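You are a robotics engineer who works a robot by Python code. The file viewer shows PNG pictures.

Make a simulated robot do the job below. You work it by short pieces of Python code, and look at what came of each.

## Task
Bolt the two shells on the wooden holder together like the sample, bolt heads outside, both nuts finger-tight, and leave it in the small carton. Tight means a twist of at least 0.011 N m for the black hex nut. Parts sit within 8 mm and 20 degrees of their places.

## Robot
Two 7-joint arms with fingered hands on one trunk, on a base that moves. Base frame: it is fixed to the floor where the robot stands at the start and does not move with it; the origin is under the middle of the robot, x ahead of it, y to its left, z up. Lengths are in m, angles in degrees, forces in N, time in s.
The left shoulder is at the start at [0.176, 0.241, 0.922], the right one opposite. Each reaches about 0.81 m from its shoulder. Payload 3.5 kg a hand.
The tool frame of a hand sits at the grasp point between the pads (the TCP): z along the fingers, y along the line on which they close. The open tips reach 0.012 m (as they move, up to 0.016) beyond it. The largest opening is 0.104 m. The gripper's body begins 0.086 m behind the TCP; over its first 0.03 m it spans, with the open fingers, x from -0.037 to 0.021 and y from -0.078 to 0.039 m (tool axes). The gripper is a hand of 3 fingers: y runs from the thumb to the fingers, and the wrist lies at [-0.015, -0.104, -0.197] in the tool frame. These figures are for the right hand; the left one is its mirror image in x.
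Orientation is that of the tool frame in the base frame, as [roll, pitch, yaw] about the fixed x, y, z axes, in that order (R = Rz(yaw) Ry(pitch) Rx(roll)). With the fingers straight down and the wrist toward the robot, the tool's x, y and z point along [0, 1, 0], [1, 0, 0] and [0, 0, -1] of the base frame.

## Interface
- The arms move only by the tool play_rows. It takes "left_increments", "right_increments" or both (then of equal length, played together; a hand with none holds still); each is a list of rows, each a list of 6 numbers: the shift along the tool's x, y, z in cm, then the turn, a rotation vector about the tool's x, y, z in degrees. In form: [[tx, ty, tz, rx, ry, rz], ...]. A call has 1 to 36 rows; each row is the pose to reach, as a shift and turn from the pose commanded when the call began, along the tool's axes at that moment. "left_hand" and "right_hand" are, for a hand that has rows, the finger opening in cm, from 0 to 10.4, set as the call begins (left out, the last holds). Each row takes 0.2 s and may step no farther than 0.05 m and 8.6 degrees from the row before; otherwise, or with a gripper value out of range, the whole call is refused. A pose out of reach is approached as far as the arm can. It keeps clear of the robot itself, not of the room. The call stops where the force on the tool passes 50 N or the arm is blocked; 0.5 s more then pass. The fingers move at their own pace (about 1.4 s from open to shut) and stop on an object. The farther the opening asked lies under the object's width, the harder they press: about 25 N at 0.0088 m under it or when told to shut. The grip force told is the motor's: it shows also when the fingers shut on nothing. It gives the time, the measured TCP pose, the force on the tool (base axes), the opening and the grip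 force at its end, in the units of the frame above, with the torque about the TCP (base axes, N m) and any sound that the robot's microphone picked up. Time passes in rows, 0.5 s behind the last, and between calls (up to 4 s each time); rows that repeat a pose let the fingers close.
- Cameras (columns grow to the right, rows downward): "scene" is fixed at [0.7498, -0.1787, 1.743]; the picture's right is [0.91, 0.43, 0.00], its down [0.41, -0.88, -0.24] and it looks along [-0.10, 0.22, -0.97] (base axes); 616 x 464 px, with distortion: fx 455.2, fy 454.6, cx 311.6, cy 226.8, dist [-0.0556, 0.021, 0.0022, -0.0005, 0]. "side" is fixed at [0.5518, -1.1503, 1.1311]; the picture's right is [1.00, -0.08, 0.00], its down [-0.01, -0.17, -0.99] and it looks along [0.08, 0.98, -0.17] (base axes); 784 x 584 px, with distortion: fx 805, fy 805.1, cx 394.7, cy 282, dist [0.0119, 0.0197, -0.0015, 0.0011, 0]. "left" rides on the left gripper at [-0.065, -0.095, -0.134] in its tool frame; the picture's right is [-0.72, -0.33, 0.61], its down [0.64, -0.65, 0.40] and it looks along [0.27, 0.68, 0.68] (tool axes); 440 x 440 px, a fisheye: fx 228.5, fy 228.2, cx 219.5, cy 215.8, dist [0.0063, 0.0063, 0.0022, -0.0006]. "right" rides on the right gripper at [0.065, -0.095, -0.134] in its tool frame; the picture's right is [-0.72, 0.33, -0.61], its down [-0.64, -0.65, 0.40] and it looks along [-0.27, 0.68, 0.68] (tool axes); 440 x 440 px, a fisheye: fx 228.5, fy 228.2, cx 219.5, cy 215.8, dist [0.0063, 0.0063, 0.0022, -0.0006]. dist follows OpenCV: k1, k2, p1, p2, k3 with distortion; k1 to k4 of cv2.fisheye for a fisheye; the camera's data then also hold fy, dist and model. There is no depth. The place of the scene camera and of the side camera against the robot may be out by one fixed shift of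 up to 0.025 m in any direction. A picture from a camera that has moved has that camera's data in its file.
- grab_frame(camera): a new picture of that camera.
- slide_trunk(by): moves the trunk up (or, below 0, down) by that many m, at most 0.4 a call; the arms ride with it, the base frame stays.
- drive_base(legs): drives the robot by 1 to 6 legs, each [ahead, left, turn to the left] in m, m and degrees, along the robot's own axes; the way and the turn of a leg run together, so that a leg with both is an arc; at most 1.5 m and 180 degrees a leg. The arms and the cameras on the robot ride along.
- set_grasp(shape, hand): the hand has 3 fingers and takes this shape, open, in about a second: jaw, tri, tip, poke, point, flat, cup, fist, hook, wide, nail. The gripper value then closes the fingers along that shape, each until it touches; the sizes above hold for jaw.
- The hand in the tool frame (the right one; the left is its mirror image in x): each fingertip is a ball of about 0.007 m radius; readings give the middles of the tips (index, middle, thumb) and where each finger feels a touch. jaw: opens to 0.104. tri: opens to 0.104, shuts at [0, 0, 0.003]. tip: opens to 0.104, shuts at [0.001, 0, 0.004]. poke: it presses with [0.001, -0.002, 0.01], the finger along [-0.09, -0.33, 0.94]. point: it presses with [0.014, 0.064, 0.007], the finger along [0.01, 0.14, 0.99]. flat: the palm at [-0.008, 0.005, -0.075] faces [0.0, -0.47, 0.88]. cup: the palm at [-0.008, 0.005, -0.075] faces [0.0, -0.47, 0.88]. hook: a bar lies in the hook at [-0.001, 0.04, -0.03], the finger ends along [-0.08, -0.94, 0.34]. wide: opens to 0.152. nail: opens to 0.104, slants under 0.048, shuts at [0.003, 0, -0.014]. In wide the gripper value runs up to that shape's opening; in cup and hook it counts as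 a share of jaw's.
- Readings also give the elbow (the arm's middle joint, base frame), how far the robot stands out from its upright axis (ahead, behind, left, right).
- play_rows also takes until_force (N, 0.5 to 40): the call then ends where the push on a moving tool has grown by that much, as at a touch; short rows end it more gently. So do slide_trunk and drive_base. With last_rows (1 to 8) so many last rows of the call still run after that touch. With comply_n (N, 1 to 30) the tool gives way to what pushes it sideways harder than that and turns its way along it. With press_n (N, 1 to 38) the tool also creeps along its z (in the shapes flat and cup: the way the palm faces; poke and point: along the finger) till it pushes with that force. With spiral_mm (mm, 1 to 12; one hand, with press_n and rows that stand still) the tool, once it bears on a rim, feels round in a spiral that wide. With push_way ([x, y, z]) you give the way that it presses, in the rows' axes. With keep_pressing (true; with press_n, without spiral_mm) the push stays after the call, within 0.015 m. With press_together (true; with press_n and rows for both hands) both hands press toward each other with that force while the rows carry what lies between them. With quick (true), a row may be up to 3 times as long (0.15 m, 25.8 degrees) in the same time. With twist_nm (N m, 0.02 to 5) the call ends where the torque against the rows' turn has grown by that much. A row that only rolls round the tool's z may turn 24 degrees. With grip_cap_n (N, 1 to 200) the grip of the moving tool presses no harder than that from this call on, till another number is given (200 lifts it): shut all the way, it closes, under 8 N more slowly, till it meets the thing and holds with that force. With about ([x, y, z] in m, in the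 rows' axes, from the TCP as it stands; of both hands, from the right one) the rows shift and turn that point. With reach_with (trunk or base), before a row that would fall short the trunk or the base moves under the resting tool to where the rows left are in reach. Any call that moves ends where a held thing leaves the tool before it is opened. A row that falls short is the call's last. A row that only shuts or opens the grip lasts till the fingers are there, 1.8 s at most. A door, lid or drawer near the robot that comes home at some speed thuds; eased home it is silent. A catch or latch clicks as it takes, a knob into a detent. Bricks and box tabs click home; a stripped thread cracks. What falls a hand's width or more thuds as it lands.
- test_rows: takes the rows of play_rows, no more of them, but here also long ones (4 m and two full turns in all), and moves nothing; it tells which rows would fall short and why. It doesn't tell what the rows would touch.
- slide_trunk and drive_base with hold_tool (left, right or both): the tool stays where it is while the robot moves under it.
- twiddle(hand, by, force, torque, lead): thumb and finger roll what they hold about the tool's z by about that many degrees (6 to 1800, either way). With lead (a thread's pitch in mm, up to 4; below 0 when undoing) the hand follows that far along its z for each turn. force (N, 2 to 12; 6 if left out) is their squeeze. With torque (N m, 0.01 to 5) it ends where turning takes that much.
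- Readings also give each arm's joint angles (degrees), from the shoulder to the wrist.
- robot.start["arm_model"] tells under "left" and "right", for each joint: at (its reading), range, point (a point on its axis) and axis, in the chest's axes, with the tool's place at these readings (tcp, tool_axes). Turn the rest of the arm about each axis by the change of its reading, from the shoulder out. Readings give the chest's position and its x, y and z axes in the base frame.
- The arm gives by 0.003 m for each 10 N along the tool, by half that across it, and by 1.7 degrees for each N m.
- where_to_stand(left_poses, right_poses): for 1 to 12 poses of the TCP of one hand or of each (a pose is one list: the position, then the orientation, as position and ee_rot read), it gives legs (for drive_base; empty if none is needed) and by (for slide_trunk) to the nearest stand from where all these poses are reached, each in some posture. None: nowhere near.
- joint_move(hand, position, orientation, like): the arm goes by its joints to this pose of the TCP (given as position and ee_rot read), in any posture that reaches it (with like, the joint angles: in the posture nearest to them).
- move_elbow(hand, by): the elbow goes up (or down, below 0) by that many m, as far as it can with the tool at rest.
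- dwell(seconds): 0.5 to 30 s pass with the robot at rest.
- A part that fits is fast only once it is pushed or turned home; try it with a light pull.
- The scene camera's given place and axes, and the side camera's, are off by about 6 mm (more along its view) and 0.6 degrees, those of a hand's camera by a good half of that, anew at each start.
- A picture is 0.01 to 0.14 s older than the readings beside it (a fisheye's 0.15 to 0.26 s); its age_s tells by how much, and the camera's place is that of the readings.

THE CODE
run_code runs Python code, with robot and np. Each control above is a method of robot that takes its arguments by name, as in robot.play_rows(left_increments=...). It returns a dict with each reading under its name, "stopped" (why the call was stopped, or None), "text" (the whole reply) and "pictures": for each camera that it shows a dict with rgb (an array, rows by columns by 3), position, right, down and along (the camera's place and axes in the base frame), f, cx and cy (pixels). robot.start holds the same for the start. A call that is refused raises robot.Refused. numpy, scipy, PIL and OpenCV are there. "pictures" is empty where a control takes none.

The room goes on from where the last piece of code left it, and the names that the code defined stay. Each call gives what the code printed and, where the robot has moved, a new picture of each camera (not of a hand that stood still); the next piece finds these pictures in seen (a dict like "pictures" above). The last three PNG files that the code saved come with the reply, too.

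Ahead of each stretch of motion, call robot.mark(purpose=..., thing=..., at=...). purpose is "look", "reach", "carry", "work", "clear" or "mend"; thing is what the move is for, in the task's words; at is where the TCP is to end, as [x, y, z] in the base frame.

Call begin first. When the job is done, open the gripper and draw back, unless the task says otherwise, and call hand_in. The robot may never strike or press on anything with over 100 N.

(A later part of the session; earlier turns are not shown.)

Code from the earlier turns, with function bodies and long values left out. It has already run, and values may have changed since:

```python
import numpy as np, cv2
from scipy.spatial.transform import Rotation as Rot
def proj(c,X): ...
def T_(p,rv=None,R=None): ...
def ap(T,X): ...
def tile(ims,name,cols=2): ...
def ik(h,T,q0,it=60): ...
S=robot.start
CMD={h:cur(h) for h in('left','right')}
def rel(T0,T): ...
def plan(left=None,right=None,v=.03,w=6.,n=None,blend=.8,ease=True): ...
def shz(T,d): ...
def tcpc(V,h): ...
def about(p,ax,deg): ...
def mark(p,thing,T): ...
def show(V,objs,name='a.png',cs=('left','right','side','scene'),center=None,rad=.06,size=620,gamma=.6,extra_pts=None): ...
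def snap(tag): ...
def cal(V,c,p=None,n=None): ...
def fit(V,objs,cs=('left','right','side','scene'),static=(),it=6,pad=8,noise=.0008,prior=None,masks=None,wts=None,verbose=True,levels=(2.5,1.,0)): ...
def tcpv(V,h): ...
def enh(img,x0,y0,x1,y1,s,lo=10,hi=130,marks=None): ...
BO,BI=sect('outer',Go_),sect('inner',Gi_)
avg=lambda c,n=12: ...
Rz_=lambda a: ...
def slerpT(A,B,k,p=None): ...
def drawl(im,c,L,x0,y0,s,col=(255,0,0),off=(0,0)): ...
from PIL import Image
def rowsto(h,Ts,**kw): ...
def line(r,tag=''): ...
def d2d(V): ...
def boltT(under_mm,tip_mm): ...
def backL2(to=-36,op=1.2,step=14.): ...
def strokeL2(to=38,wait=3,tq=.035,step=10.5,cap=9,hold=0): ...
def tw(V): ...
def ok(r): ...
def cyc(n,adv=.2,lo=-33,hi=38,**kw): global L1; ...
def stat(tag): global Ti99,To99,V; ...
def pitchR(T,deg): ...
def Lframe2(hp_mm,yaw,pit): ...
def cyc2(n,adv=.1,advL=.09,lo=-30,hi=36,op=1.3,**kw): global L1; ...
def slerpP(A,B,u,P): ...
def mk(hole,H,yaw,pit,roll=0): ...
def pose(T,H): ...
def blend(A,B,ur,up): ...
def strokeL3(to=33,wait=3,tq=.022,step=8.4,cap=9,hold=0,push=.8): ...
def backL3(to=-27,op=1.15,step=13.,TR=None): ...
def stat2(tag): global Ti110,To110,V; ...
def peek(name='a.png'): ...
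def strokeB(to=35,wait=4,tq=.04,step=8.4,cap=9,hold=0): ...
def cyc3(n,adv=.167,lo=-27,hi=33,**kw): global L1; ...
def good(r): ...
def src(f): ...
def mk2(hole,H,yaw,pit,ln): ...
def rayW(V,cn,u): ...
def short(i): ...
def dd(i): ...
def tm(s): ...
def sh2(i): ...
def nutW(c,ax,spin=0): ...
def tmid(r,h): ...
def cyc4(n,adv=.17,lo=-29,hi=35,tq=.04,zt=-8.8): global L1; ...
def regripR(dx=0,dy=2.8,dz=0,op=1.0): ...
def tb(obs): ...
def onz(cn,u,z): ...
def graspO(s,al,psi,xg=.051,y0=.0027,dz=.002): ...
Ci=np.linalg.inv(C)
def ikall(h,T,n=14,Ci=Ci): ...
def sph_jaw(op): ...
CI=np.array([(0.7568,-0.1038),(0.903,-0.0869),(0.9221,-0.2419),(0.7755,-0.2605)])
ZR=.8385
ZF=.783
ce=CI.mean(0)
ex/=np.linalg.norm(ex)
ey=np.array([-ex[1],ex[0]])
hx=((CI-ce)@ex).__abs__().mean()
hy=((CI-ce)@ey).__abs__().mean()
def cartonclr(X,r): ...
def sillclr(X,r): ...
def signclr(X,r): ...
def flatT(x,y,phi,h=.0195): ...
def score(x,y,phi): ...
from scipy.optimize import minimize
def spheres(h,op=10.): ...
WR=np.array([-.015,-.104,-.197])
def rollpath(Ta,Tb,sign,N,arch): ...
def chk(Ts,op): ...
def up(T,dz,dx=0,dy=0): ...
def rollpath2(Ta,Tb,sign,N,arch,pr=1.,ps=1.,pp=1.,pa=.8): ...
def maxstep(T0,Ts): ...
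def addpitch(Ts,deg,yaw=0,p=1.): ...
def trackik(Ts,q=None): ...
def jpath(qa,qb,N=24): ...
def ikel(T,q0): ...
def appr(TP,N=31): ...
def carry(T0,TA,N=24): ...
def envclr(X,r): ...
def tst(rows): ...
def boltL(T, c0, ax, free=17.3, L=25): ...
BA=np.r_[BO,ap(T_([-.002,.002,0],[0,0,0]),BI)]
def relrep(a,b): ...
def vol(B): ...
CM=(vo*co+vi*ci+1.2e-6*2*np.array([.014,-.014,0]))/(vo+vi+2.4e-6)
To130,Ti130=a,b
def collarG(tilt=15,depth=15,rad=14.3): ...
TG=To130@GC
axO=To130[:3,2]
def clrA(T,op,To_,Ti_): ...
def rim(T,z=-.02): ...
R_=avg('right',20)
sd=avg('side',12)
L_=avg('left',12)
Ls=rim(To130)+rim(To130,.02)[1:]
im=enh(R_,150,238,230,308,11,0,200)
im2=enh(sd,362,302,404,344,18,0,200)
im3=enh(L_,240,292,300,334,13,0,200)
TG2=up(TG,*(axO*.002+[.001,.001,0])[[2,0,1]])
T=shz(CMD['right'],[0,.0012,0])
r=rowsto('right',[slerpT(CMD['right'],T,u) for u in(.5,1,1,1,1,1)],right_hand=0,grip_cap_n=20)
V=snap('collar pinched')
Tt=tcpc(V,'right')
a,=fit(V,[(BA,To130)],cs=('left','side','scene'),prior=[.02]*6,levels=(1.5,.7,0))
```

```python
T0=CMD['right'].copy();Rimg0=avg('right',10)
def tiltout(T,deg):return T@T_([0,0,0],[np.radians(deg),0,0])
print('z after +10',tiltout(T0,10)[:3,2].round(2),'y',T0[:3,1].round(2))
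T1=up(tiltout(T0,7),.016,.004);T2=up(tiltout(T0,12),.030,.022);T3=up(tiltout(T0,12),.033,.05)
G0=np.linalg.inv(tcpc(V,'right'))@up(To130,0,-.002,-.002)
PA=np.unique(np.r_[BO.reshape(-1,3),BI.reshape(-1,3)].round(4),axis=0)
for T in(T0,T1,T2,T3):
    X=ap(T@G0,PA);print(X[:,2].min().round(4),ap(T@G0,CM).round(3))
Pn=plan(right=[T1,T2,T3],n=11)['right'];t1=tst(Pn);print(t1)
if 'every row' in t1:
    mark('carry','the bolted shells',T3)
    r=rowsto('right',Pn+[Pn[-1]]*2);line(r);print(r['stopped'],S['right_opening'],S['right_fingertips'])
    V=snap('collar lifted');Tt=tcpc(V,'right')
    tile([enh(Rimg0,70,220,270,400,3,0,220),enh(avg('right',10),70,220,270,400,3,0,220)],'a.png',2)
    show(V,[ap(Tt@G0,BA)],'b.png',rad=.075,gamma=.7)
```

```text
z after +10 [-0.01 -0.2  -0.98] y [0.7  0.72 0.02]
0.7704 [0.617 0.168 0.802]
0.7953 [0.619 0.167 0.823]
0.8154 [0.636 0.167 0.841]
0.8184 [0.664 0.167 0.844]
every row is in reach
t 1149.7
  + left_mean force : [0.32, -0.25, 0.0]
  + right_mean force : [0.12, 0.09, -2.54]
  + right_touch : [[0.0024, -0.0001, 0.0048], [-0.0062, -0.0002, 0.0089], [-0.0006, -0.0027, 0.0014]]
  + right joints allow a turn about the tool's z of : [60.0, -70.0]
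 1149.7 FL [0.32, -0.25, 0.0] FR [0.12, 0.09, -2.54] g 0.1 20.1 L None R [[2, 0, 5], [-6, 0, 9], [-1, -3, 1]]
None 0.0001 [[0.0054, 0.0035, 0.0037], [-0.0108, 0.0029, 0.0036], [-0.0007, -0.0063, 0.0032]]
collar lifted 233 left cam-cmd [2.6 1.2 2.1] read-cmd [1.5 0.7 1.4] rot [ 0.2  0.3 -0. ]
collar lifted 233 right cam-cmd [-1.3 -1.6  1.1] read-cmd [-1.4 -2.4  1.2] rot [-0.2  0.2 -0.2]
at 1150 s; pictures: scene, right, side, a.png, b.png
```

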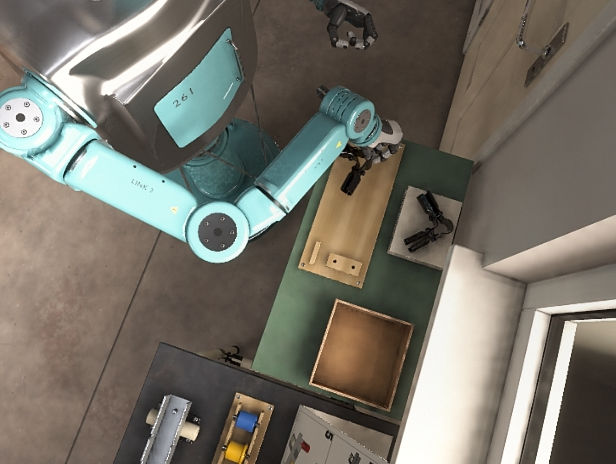

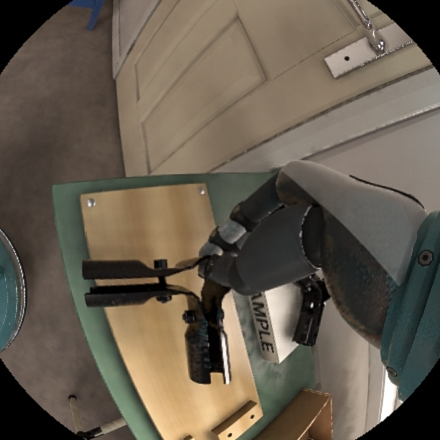

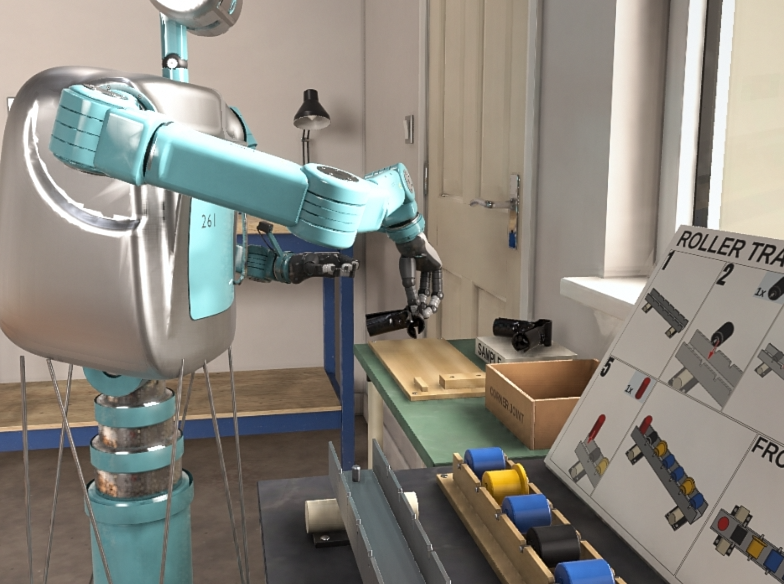

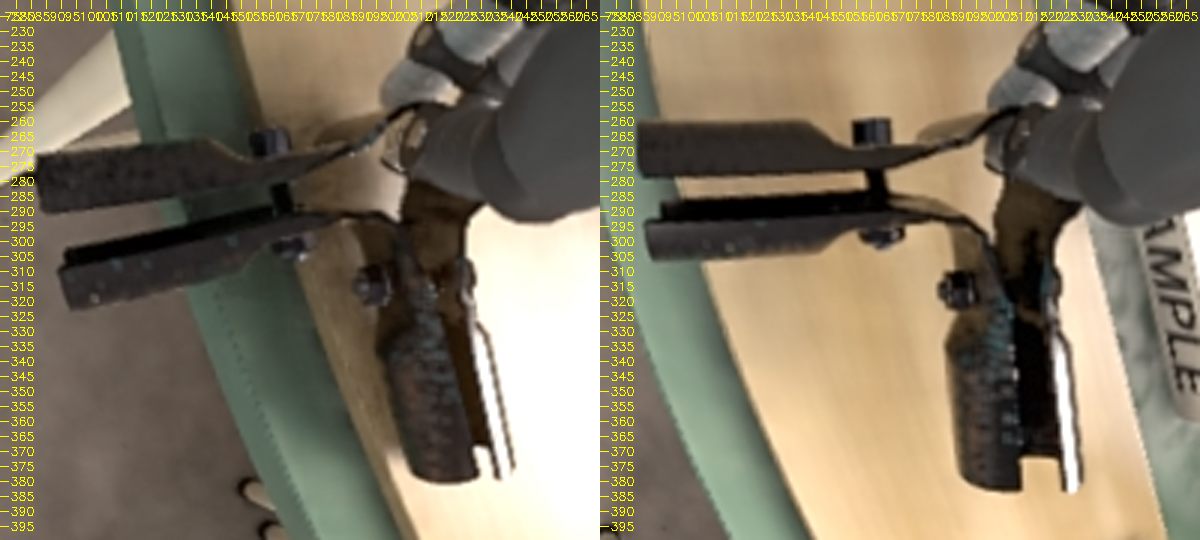

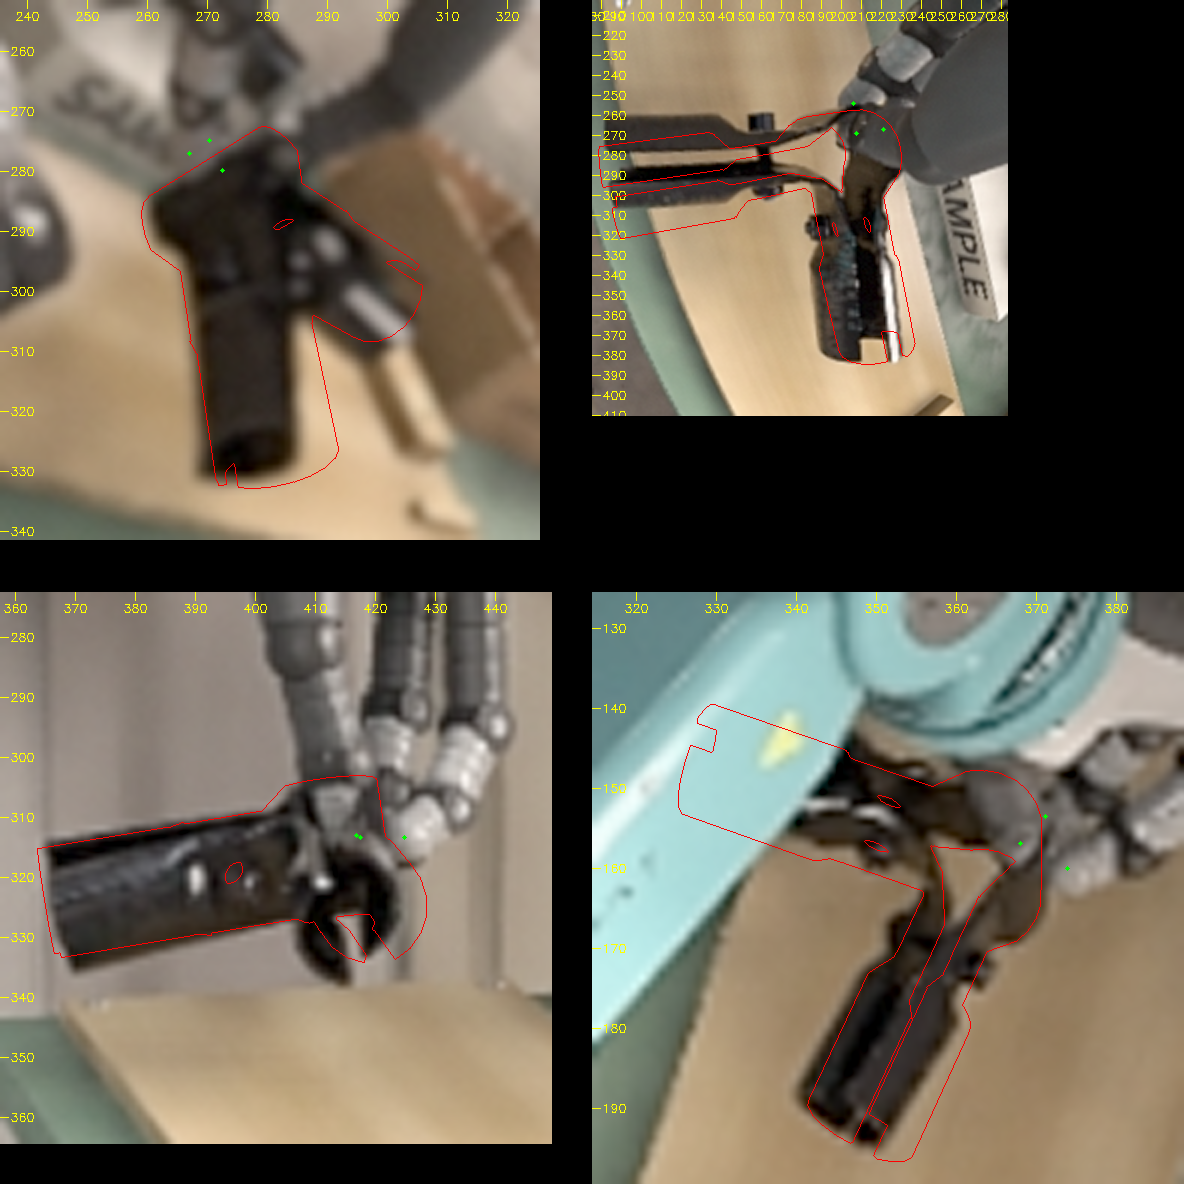

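```python
R_lift=avg('right',24)
Ta=Tt@G0@T_([-.01,.01,0],[0,0,0])@T_([0,0,0],R=Rz_(6))@T_([.01,-.01,0],[0,0,0])
a,b=fit(V,[(BO,Ta),(BI,Ta)],cs=('right','side','scene'),prior=[.02]*6+[.03]*6,levels=(2.5,1.5,.7,0),masks={'right':[(218,318,240,392)],'scene':[(300,120,350,160)]});relrep(a,b);print(a.round(3))
Tt=tcpv(V,'right');GO=np.linalg.inv(Tt)@a;GI=np.linalg.inv(Tt)@b
show(V,[ap(a,BO),ap(b,BI)],'b.png',rad=.075,gamma=.7)
Image.fromarray(enh(R_lift,140,248,240,338,13,0,170)).save('a.png')
print('tips in outer',(ap(np.linalg.inv(GO),np.array(S['right_fingertips']))*1000).round(1))
```

```text
fit 212.7 moved [-2.4  0.1  0.   2.2  0.5  0.1 -4.6  2.4  3.  -4.9 -5.2 -0.6] cam offs [ 0.   0.2 -0.4]
inner in outer [-1.6  2.2 -2.5] [-8.1 -6.5 -0.7]
   bolt 2 hole to hole [ -1.9 -13.1   1.8] angle 11.4
   bolt 1 hole to hole [13.1  2.5  2.4] angle 14.7
[[-0.987  0.097  0.129  0.682]
 [ 0.087  0.993 -0.079  0.185]
 [-0.135 -0.067 -0.989  0.846]
 [ 0.     0.     0.     1.   ]]
tips in outer [[ -7.6  18.4  -1.9]
 [-19.9   7.7  -1.7]
 [ -6.5   7.1  -4.3]]
at 1150 s; pictures: b.png, a.png
```

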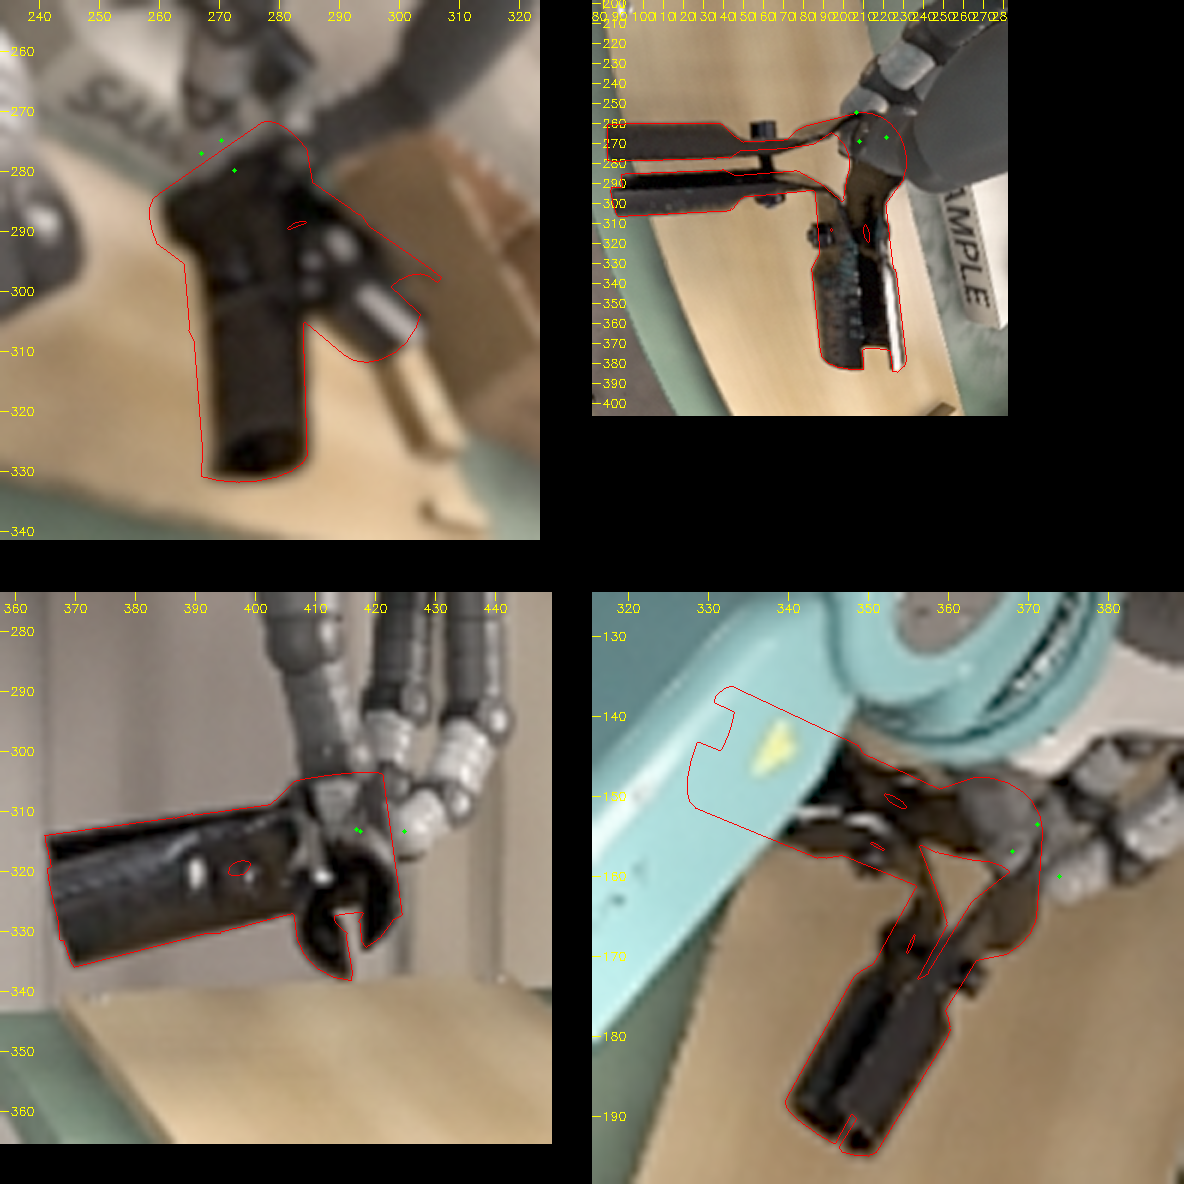

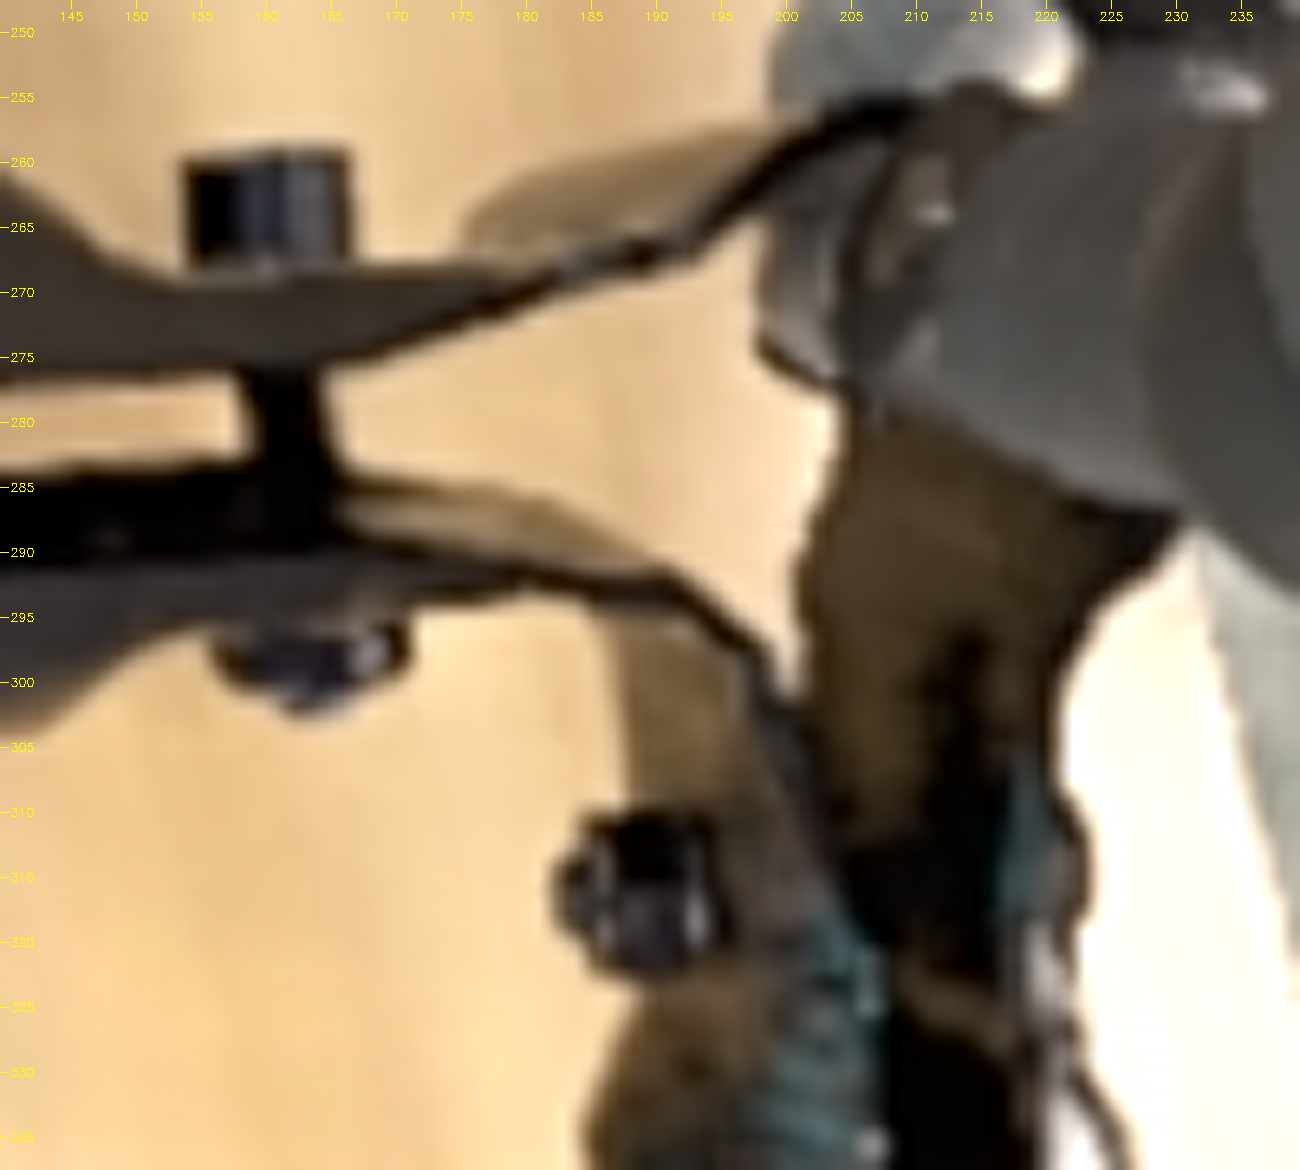

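```python
Dio=np.linalg.inv(GO)@GI;GR=np.linalg.inv(GO)
PA=np.unique(np.r_[BO.reshape(-1,3),ap(Dio,BI.reshape(-1,3))].round(4),axis=0);SJ=sph_jaw(16);SJO=ap(GR,SJ[:,:3])
def flatT(x,y,phi,h=.0205,droop=3.5):
    R=Rz_(phi)@np.diag([-1,1,-1.])@Rot.from_rotvec(np.radians(droop)*np.array([-1,-1,0])/np.sqrt(2)).as_matrix()
    return T_([x,y,ZF+h],R=R)
print(flatT(0,0,0)[:3,:3].round(3))
best={}
for phi in(-90,-83,-38,-15,0,7,15,30,52,75,90,97):
    f=lambda p:-(score(p[0],p[1],phi)*[1,1,.7,.6]).min();c0=ce+(Rz_(phi)@np.array([.025,.025,0]))[:2]
    s=minimize(f,c0,method='Nelder-Mead',options=dict(xatol=1e-4,fatol=.05,initial_simplex=[c0,c0+[.01,0],c0+[0,.01]]))
    T=flatT(*s.x,phi)@GR;res=ikall('right',T,4);bq=max(res,key=lambda o:o[1]) if res else None;best[phi]=s.x
    print(phi,s.x.round(4),score(*s.x,phi).round(1),'tcp',T[:3,3].round(3),'z',T[:3,2].round(2),'wrist',ap(T,WR).round(3),None if bq is None else (bq[0].round(),round(bq[1])))
```

```text
[[-0.999 -0.001  0.043]
 [ 0.001  0.999  0.043]
 [-0.043  0.043 -0.998]]
-90 [ 0.8559 -0.1826] [ 6.3  6.3 16.  70.8] tcp [ 0.868 -0.193  0.811] z [-0.11  0.11 -0.99] wrist [ 0.801 -0.162  1.021] (array([ 79.,  11., -62.,  37.,  37., -68.,  54.]), 34)
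-83 [ 0.8543 -0.187 ] [ 5.   5.  14.4 70.4] tcp [ 0.868 -0.195  0.811] z [-0.12  0.1  -0.99] wrist [ 0.797 -0.173  1.021] (array([ 78.,  13., -62.,  39.,  40., -66.,  46.]), 36)
-38 [ 0.8413 -0.173 ] [ 9.6  9.8 17.1 87.1] tcp [ 0.857 -0.169  0.811] z [-0.15 -0.02 -0.99] wrist [ 0.791 -0.204  1.021] (array([ 77.,  16., -58.,  40.,  61., -60.,  -8.]), 38)
-15 [ 0.8463 -0.149 ] [ 4.4  4.4  8.5 84.7] tcp [ 0.859 -0.139  0.811] z [-0.13 -0.08 -0.99] wrist [ 0.812 -0.197  1.021] None
0 [ 0.8517 -0.1582] [ 6.2  6.2  9.1 61. ] tcp [ 0.862 -0.146  0.811] z [-0.11 -0.11 -0.99] wrist [ 0.831 -0.214  1.021] None
7 [ 0.8537 -0.1604] [ 7.6  8.3 10.9 52.7] tcp [ 0.862 -0.147  0.811] z [-0.1  -0.12 -0.99] wrist [ 0.84  -0.218  1.021] None
15 [ 0.856  -0.1601] [ 8.7  8.7 13.3 46.4] tcp [ 0.862 -0.145  0.811] z [-0.08 -0.13 -0.99] wrist [ 0.85  -0.219  1.021] None
30 [ 0.8391 -0.1095] [-2.  -2.  34.1 92.6] tcp [ 0.841 -0.094  0.811] z [-0.04 -0.15 -0.99] wrist [ 0.849 -0.168  1.021] None
52 [ 0.8305 -0.1123] [-0.5 -0.5 45.1 93.4] tcp [ 0.827 -0.097  0.811] z [ 0.02 -0.15 -0.99] wrist [ 0.861 -0.163  1.021] None
75 [ 0.82   -0.1658] [ 9.2  9.2 51.2 55.8] tcp [ 0.81  -0.153  0.811] z [ 0.08 -0.13 -0.99] wrist [ 0.868 -0.2    1.021] None
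90 [ 0.8228 -0.1639] [ 6.3  6.3 43.7 44.9] tcp [ 0.81  -0.154  0.811] z [ 0.11 -0.11 -0.99] wrist [ 0.878 -0.185  1.021] None
97 [ 0.8244 -0.1596] [ 5.   5.  40.2 44.1] tcp [ 0.811 -0.151  0.811] z [ 0.12 -0.1  -0.99] wrist [ 0.882 -0.174  1.021] None
at 1150 s; pictures: none, as the robot has not moved
```

```python
GR0=np.linalg.inv(GO)
for tl in(-8,-14):
  GR=GR0@about([0,0,.003],[1,0,0],tl);SJO=ap(GR,SJ[:,:3])
  for phi in(-100,-90,-83,-70,-45,-38,-30,-5,7,20):
    f=lambda p:-(score(p[0],p[1],phi)*[1,1,.7,.6]).min();c0=ce+(Rz_(phi)@np.array([.02,.02,0]))[:2]
    s=minimize(f,c0,method='Nelder-Mead',options=dict(xatol=1e-4,fatol=.05,initial_simplex=[c0,c0+[.01,0],c0+[0,.01]]))
    T=flatT(*s.x,phi)@GR;q,e,m=ik('right',Ci@T,[77,16,-58,45,61,-60,0]);best[tl,phi]=s.x
    print(tl,phi,s.x.round(4),score(*s.x,phi).round(1),'z',T[:3,2].round(2),'wrist',ap(T,WR).round(3),q.round(),round(e*1000,1),round(m))
```

```text
-8 -100 [ 0.861  -0.1845] [11.4 11.4 22.8 68.2] z [ 0.    0.02 -1.  ] wrist [ 0.791 -0.132  1.009] [ 75.  11. -59.  44.  21. -73.  70.] 0.0 34
-8 -90 [ 0.859  -0.1891] [ 8.7  8.7 20.1 68.7] z [-0.    0.02 -1.  ] wrist [ 0.781 -0.15   1.009] [ 73.  15. -59.  50.  25. -69.  61.] 0.0 38
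-8 -83 [ 0.8568 -0.1861] [ 7.6  7.6 18.9 74.9] z [-0.    0.02 -1.  ] wrist [ 0.775 -0.157  1.009] [ 73.  17. -59.  53.  28. -66.  55.] 0.0 40
-8 -70 [ 0.8545 -0.1896] [ 6.5  6.5 18.  75.8] z [-0.01  0.02 -1.  ] wrist [ 0.768 -0.179  1.009] [ 72.  20. -58.  55.  35. -61.  40.] 0.0 43
-8 -45 [ 0.8477 -0.1778] [10.1 10.8 23.1 85.5] z [-0.02  0.01 -1.  ] wrist [ 0.765 -0.205  1.009] [ 71.  22. -55.  54.  52. -55.   6.] 0.0 45
-8 -38 [ 0.8824 -0.1748] [  2.8  -7.8 -10.5  70.9] z [-0.02  0.01 -1.  ] wrist [ 0.804 -0.212  1.009] [ 80.   6. -44.  18.  59. -50. -24.] 0.0 16
-8 -30 [ 0.8462 -0.1657] [ 9.7  9.7 21.3 87.1] z [-0.02  0.01 -1.  ] wrist [ 0.773 -0.213  1.009] [ 71.  19. -51.  48.  62. -56. -17.] 0.0 42
-8 -5 [ 0.8523 -0.1538] [ 7.7  7.7 16.  62.2] z [-0.02  0.   -1.  ] wrist [ 0.806 -0.228  1.009] [ 77.   9. -38.  25.  68. -66. -59.] 12.7 23
-8 7 [ 0.8555 -0.1557] [10.  10.  16.6 42.5] z [-0.02 -0.   -1.  ] wrist [ 0.826 -0.238  1.009] [ 86.   2. -42.   2.  78. -68. -82.] 29.3 0
-8 20 [ 0.861  -0.1577] [11.1 11.1 17.2 22.6] z [-0.02 -0.01 -1.  ] wrist [ 0.851 -0.244  1.009] [ 86.   2. -45.   2.  81. -75. -93.] 53.8 0
-14 -100 [ 0.8627 -0.1862] [12.9 13.  26.1 72.1] z [ 0.07 -0.06 -1.  ] wrist [ 0.78  -0.118  0.997] [ 71.  11. -57.  50.  12. -74.  73.] 0.0 34
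-14 -90 [ 0.8607 -0.1878] [10.5 10.5 24.1 73.3] z [ 0.08 -0.04 -1.  ] wrist [ 0.767 -0.136  0.997] [ 70.  16. -57.  56.  16. -69.  65.] 0.0 39
-14 -83 [ 0.8592 -0.1891] [ 9.6  9.6 23.6 74.6] z [ 0.08 -0.03 -1.  ] wrist [ 0.76  -0.149  0.997] [ 69.  19. -57.  59.  19. -66.  59.] 0.0 42
-14 -70 [ 0.8571 -0.1923] [ 8.7  8.7 23.6 75.7] z [ 0.09 -0.01 -1.  ] wrist [ 0.751 -0.175  0.997] [ 68.  22. -57.  61.  28. -58.  45.] 0.0 45
-14 -45 [ 0.8495 -0.1776] [10.1 13.9 29.8 86.8] z [ 0.09  0.03 -1.  ] wrist [ 0.746 -0.207  0.997] [ 67.  25. -54.  61.  49. -50.  10.] 0.0 48
-14 -38 [ 0.8471 -0.1723] [ 9.6 14.7 30.2 88.1] z [ 0.08  0.04 -1.  ] wrist [ 0.748 -0.214  0.997] [ 67.  25. -52.  59.  55. -49.  -2.] 0.0 48
-14 -30 [ 0.8498 -0.1655] [10.2 11.  26.  86.3] z [ 0.08  0.05 -1.  ] wrist [ 0.758 -0.22   0.997] [ 68.  22. -49.  54.  63. -51. -17.] 0.0 45
-14 -5 [ 0.8535 -0.1489] [ 9.5  9.5 21.9 60.9] z [ 0.05  0.08 -1.  ] wrist [ 0.793 -0.238  0.997] [ 77.   9. -35.  21.  74. -63. -66.] 0.0 19
-14 7 [ 0.8569 -0.1547] [11.5 11.5 21.5 34.9] z [ 0.03  0.08 -1.  ] wrist [ 0.816 -0.254  0.997] [ 84.   4. -40.   4.  84. -69. -85.] 33.1 2
-14 20 [ 0.8559 -0.1522] [ 9.9  9.9 26.  16.5] z [ 0.01  0.09 -1.  ] wrist [ 0.839 -0.258  0.997] [ 85.   4. -41.   2.  84. -75. -96.] 48.5 0
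at 1150 s; pictures: none, as the robot has not moved
```

```python
tl=-11;phi=-42
GR=GR0@about([0,0,.003],[1,0,0],tl);SJO=ap(GR,SJ[:,:3])
f=lambda p:-(score(p[0],p[1],phi)*[1,.8,.5,.6]).min();c0=np.array([.848,-.175])
s=minimize(f,c0,method='Nelder-Mead',options=dict(xatol=1e-4,fatol=.05,initial_simplex=[c0,c0+[.003,0],c0+[0,.003]]));print(s.x,score(*s.x,phi))
TOF=flatT(*s.x,phi);TF=TOF@GR;TA=up(TF,.092,-.003,0)
T0=CMD['right'].copy()
w1=slerpT(T0,TA,.2,np.array([.715,.11,.895]));w2=slerpT(T0,TA,.6,np.array([.775,-.04,.915]))
Pn=plan(right=[w1,w2,TA],v=.024,w=4)['right']
print(len(Pn),[min(envclr(ap(T@GO,PA),np.zeros(len(PA)))) for T in Pn],[min(envclr(ap(T,SJ[:,:3]),SJ[:,3])) for T in Pn])
t1=tst(Pn+[TF]);print(t1,TF[:3,3],TA[:3,3])
if 'every row' in t1 and min(min(envclr(ap(T@GO,PA),np.zeros(len(PA)))) for T in Pn)>12:
    mark('carry','the bolted shells',TF)
    r=rowsto('right',Pn);line(r);print(r['stopped'],S['right_opening'],S['right_joint angles'])
    V=snap('over carton 2');Tt=tcpv(V,'right')
    show(V,[ap(Tt@GO,BO),ap(Tt@GI,BI)],'b.png',cs=('right','side','scene'),rad=.09,gamma=.7)
```

```text
[ 0.84666459 -0.17554658] [ 9.71288164 13.55348145 27.3641356  87.16583779]
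22 [28, 33, 39, 47, 57, 64, 60, 53, 47, 43, 45, 45, 42, 38, 33, 29, 26, 24, 22, 23, 27, 29] [53, 57, 56, 56, 56, 56, 53, 50, 47, 46, 48, 56, 69, 73, 64, 61, 59, 52, 44, 38, 34, 32]
every row is in reach [ 0.86193215 -0.17297712  0.81065444] [ 0.85893215 -0.17297712  0.90265444]
t 1154.5
  + right_touch : [[0.0029, 0.0004, 0.0044], [-0.0074, 0.0, 0.0086], [0.0005, -0.0017, 0.0011]]
  + right joints allow a turn about the tool's z of : [90.0, -40.0]
 1154.5 FL [-0.5, 1.3, 0.0] FR [0.6, 0.2, -2.5] g 0.1 19.8 L None R [[3, 0, 4], [-7, 0, 9], [0, -2, 1]]
None 0.0001 [84.2, 31.8, -70.9, 66.7, 66.0, -55.7, 13.5]
over carton 2 234 left cam-cmd [2.6 1.1 2. ] read-cmd [1.4 0.6 1.5] rot [ 0.2  0.3 -0. ]
over carton 2 234 right cam-cmd [ 0.4 -2.4 -1.6] read-cmd [-0.4 -3.2 -2.7] rot [0.  0.1 0.1]
at 1155 s; pictures: scene, right, side, b.png
```

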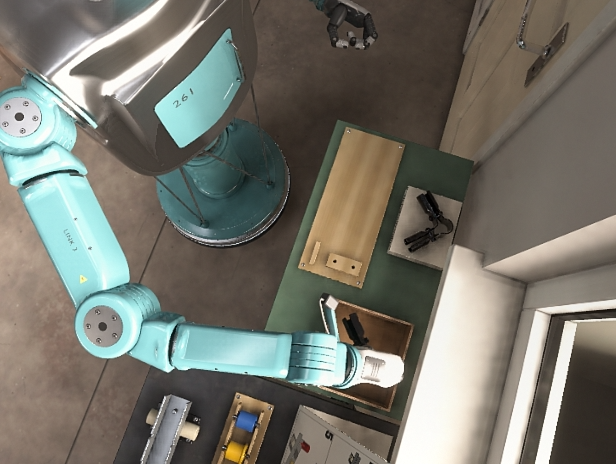

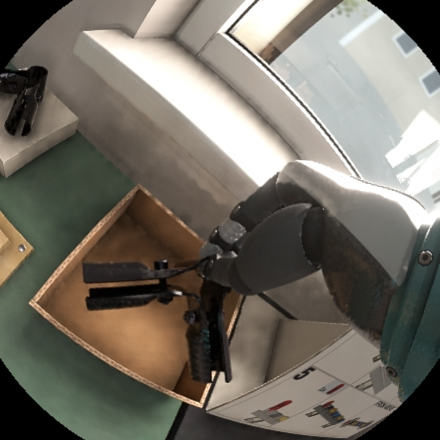

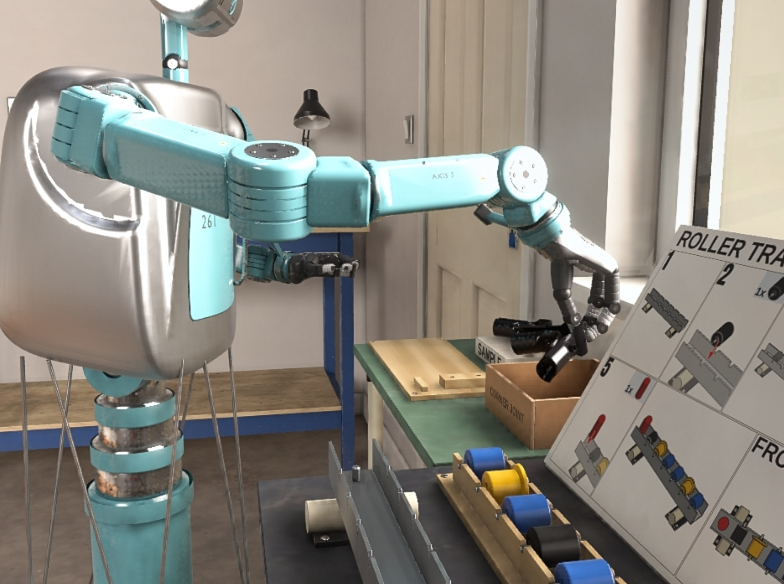

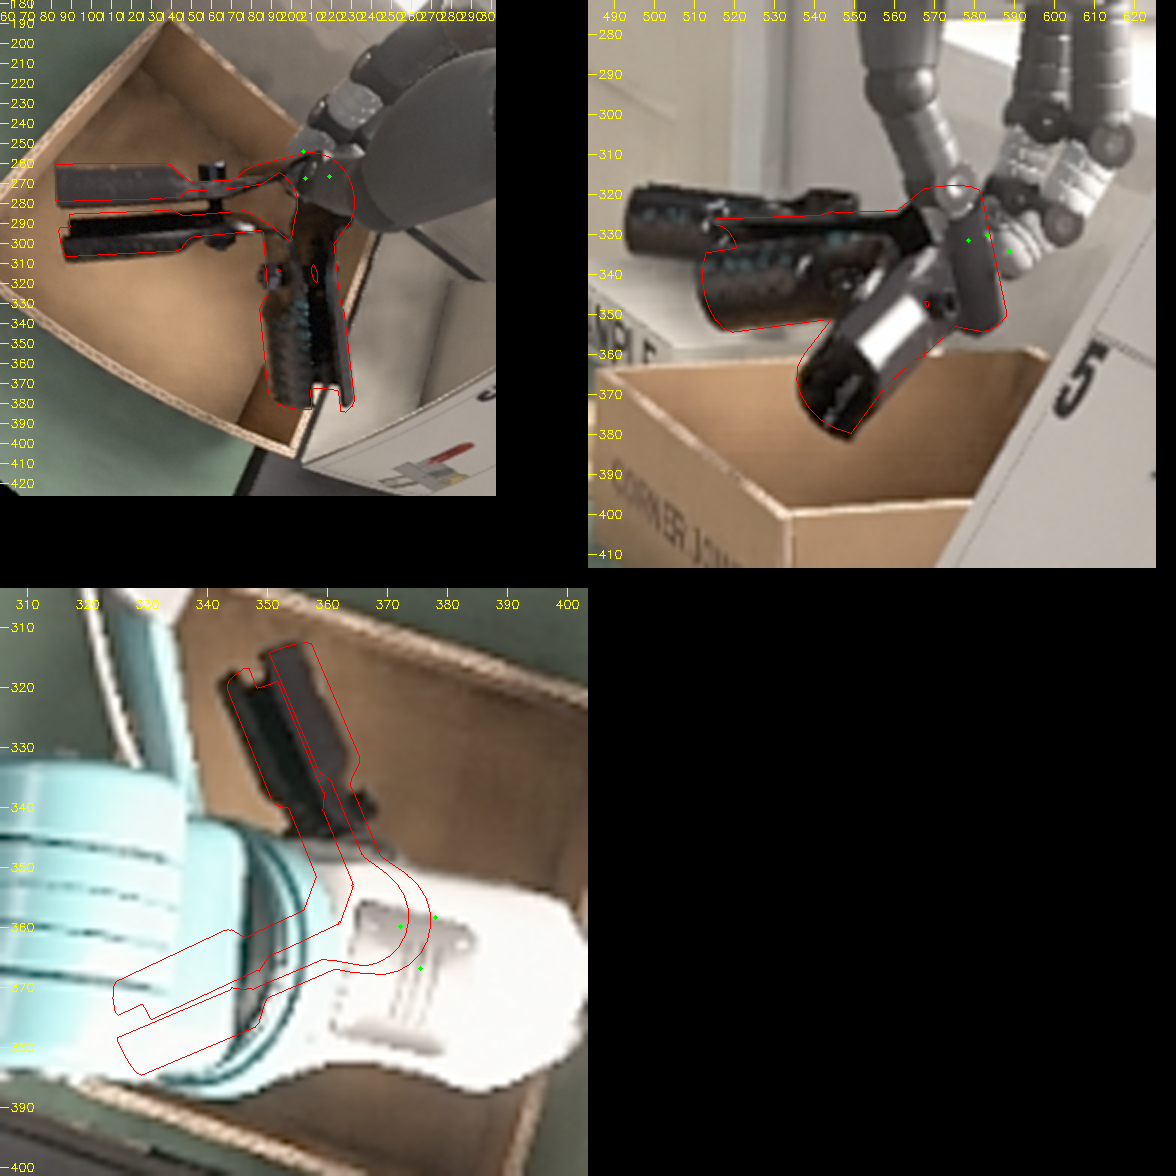

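```python
Tt=tcpc(V,'right');X=ap(Tt@GO,PA);v=(X[:,:2]-ce)@ey;u=(X[:,:2]-ce)@ex;print('margins left/right/near/far',np.round([hy-v.max(),hy+v.min(),hx+u.min(),hx-u.max()],4)*1000,'lowest',X[:,2].min().round(4))
print('carton corners in hand camera',proj(cal(V,'right'),np.c_[CI,np.full(4,ZR)]).round(1).tolist())
dy=((hy-v.max())-(hy+v.min()))/2;print('dy',dy)
TF2=up(TF,0,0,float(np.clip(dy,-.004,.004)))
zl=X[:,2].min()-ZF;T0=CMD['right'].copy()
Tm=up(TF2,T0[2,3]-TF2[2,3]-(zl-.012),-.001)
mark('carry','the bolted shells',TF2)
r=rowsto('right',[slerpT(T0,Tm,u_) for u_ in(.08,.22,.42,.62,.8,.93,1)]);line(r)
if not r['stopped'] and r['right_ft_force'][2]<-1:
    Te=up(TF2,-.004);n=int(np.ceil((Tm[2,3]-Te[2,3])/.004))
    r=rowsto('right',[slerpT(Tm,Te,(k+1)/n) for k in range(n)],until_force=5);line(r);print(r['stopped'],S['right_position'])
V=snap('set in carton');Tt=tcpv(V,'right')
show(V,[ap(TOF,BO),ap(TOF,BI)],'b.png',cs=('right','side','scene'),rad=.09,gamma=.7)
```

```text
margins left/right/near/far [11.4  8.1 13.8 47.9] lowest 0.8529
carton corners in hand camera [[36.3, 302.2], [138.7, 190.7], [242.7, 279.4], [196.2, 401.6]]
dy 0.0016737369186490061
t 1156.5
  + right_touch : [[0.0027, 0.0, 0.0035], [-0.0069, -0.0005, 0.0088], [-0.0001, -0.0021, 0.0005]]
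  + right joints allow a turn about the tool's z of : [90.0, -30.0]
 1156.5 FL [0.2, 0.3, 0.4] FR [0.7, -0.1, -2.5] g 0.0 19.9 L None R [[3, 0, 4], [-7, 0, 9], [0, -2, 0]]
t 1159.2
  + right_touch : [[0.0026, 0.0002, 0.0045], [-0.0079, -0.0007, 0.0037], [0.0003, -0.0007, 0.0024]]
  + right joints allow a turn about the tool's z of : [80.0, -30.0]
  + stopped in row 10 (right hand) : the force on the tool changed by as much as was asked; the commanded pose now lies on the row's line, as far along as the tool got
STOPPED: stopped in row 10 (right hand): the force on the tool changed by as much as was asked; the commanded pose now lies on the row's line, as far along as the tool got
 1159.2 FL [-1.3, 1.1, 0.2] FR [0.8, -0.4, 0.0] g 0.0 19.8 L None R [[3, 0, 4], [-8, -1, 4], [0, -1, 2]]
stopped in row 10 (right hand): the force on the tool changed by as much as was asked; the commanded pose now lies on the row's line, as far along as the tool got [0.8613, -0.174, 0.8108]
set in carton 235 left cam-cmd [2.6 1.3 2.1] read-cmd [1.5 0.7 1.4] rot [ 0.2  0.3 -0. ]
set in carton 235 right cam-cmd [1.7 0.6 1.1] read-cmd [0. 0. 0.] rot [-0.  -0.1 -0.1]
at 1159 s; pictures: scene, right, side, b.png
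```

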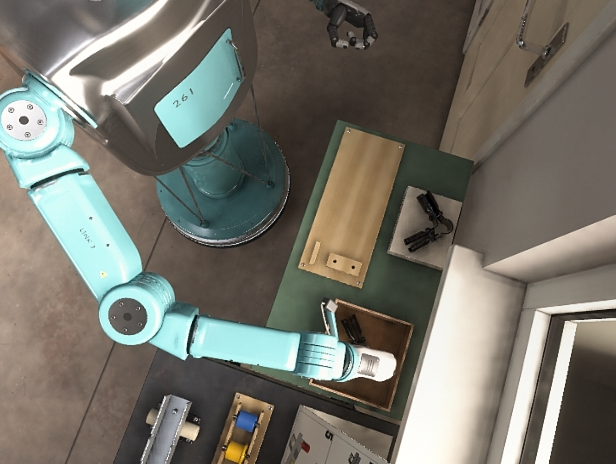

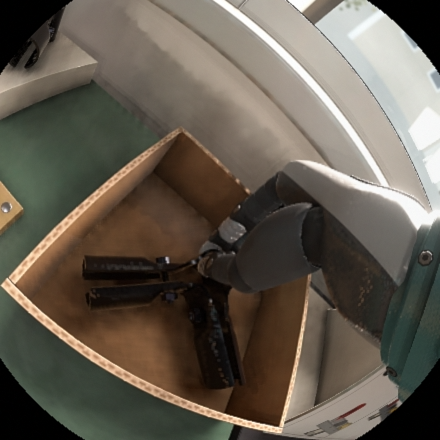

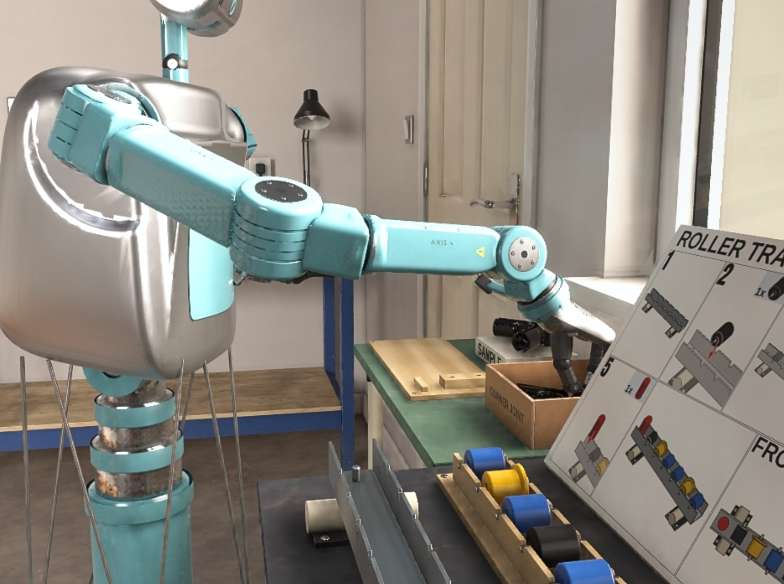

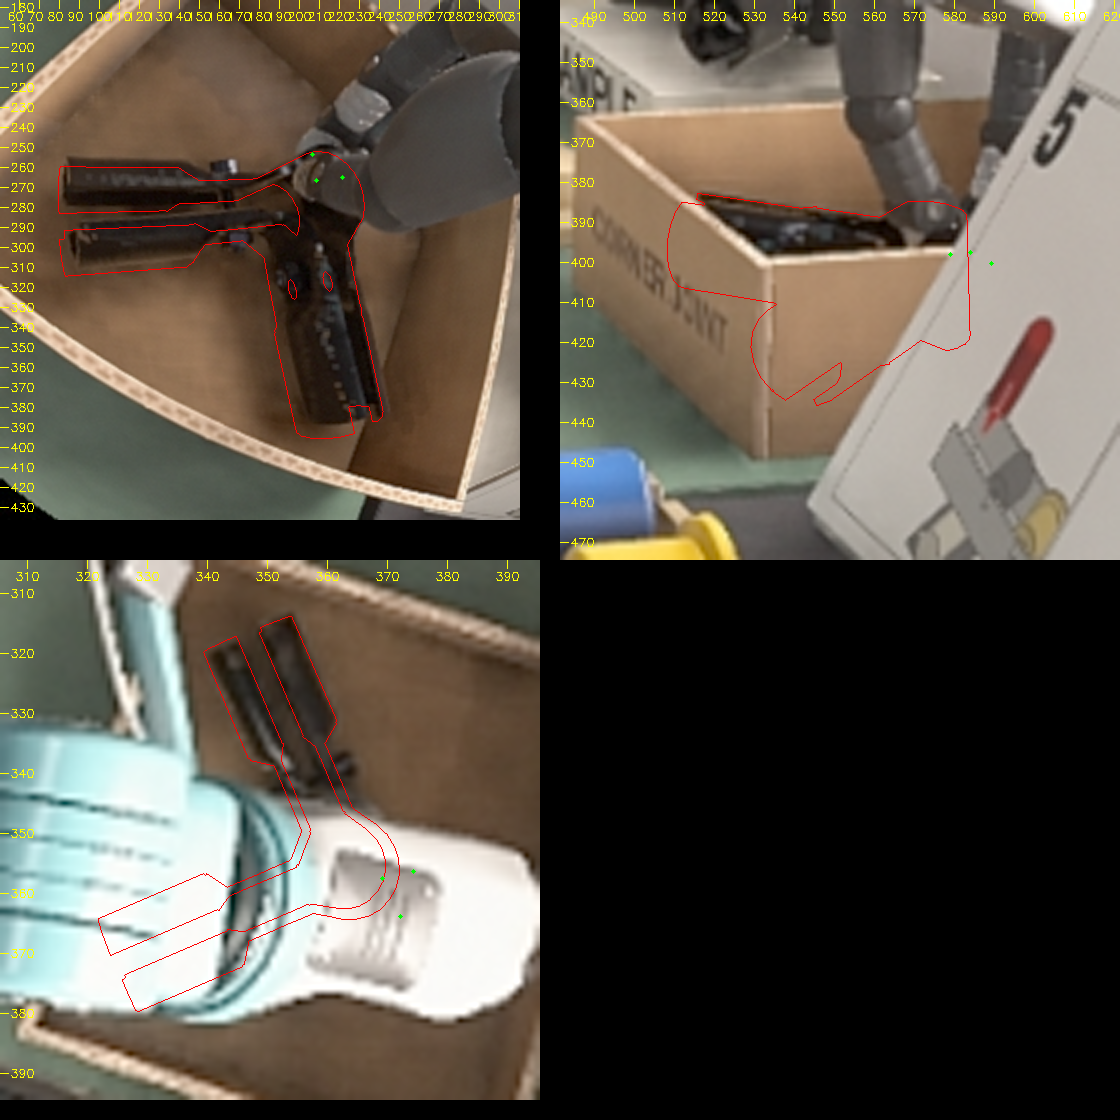

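```python
T0=CMD['right'].copy()
rows=[T0]*3+[up(T0,z,x) for z,x in((.004,0),(.013,0),(.027,0),(.045,-.001),(.066,-.004),(.085,-.010),(.098,-.017),(.103,-.02))]
s12=sph_jaw(12);print([min(envclr(ap(T,s12[:,:3]),s12[:,3])[1:]) for T in rows],tst(rows))
mark('clear','the bolted shells',rows[-1])
r=rowsto('right',rows,right_hand=1.2);line(r);print(r['stopped'])
V=snap('left in carton')
R_=avg('right',24);sc=avg('scene',16)
Image.fromarray(enh(R_,60,200,260,400,6,0,170)).save('a.png')
show(V,[ap(TOF,BO),ap(TOF,BI)],'b.png',cs=('right','side','scene'),rad=.09,gamma=.7)
```

```text
[15, 15, 15, 17, 20, 25, 29, 33, 40, 49, 53] every row is in reach
t 1162.6
  + right joints allow a turn about the tool's z of : [100.0, -50.0]
 1162.6 FL [0.0, -0.2, 0.1] FR [-0.2, 0.4, 0.5] g 0.1 0.1 L None R None
None
left in carton 236 left cam-cmd [2.5 1.2 2.1] read-cmd [1.4 0.7 1.5] rot [ 0.2  0.3 -0. ]
left in carton 236 right cam-cmd [-0.9  0.6 -0.9] read-cmd [-0.9  0.8 -1. ] rot [ 0.  -0.1  0. ]
at 1163 s; pictures: scene, right, side, a.png, b.png
```

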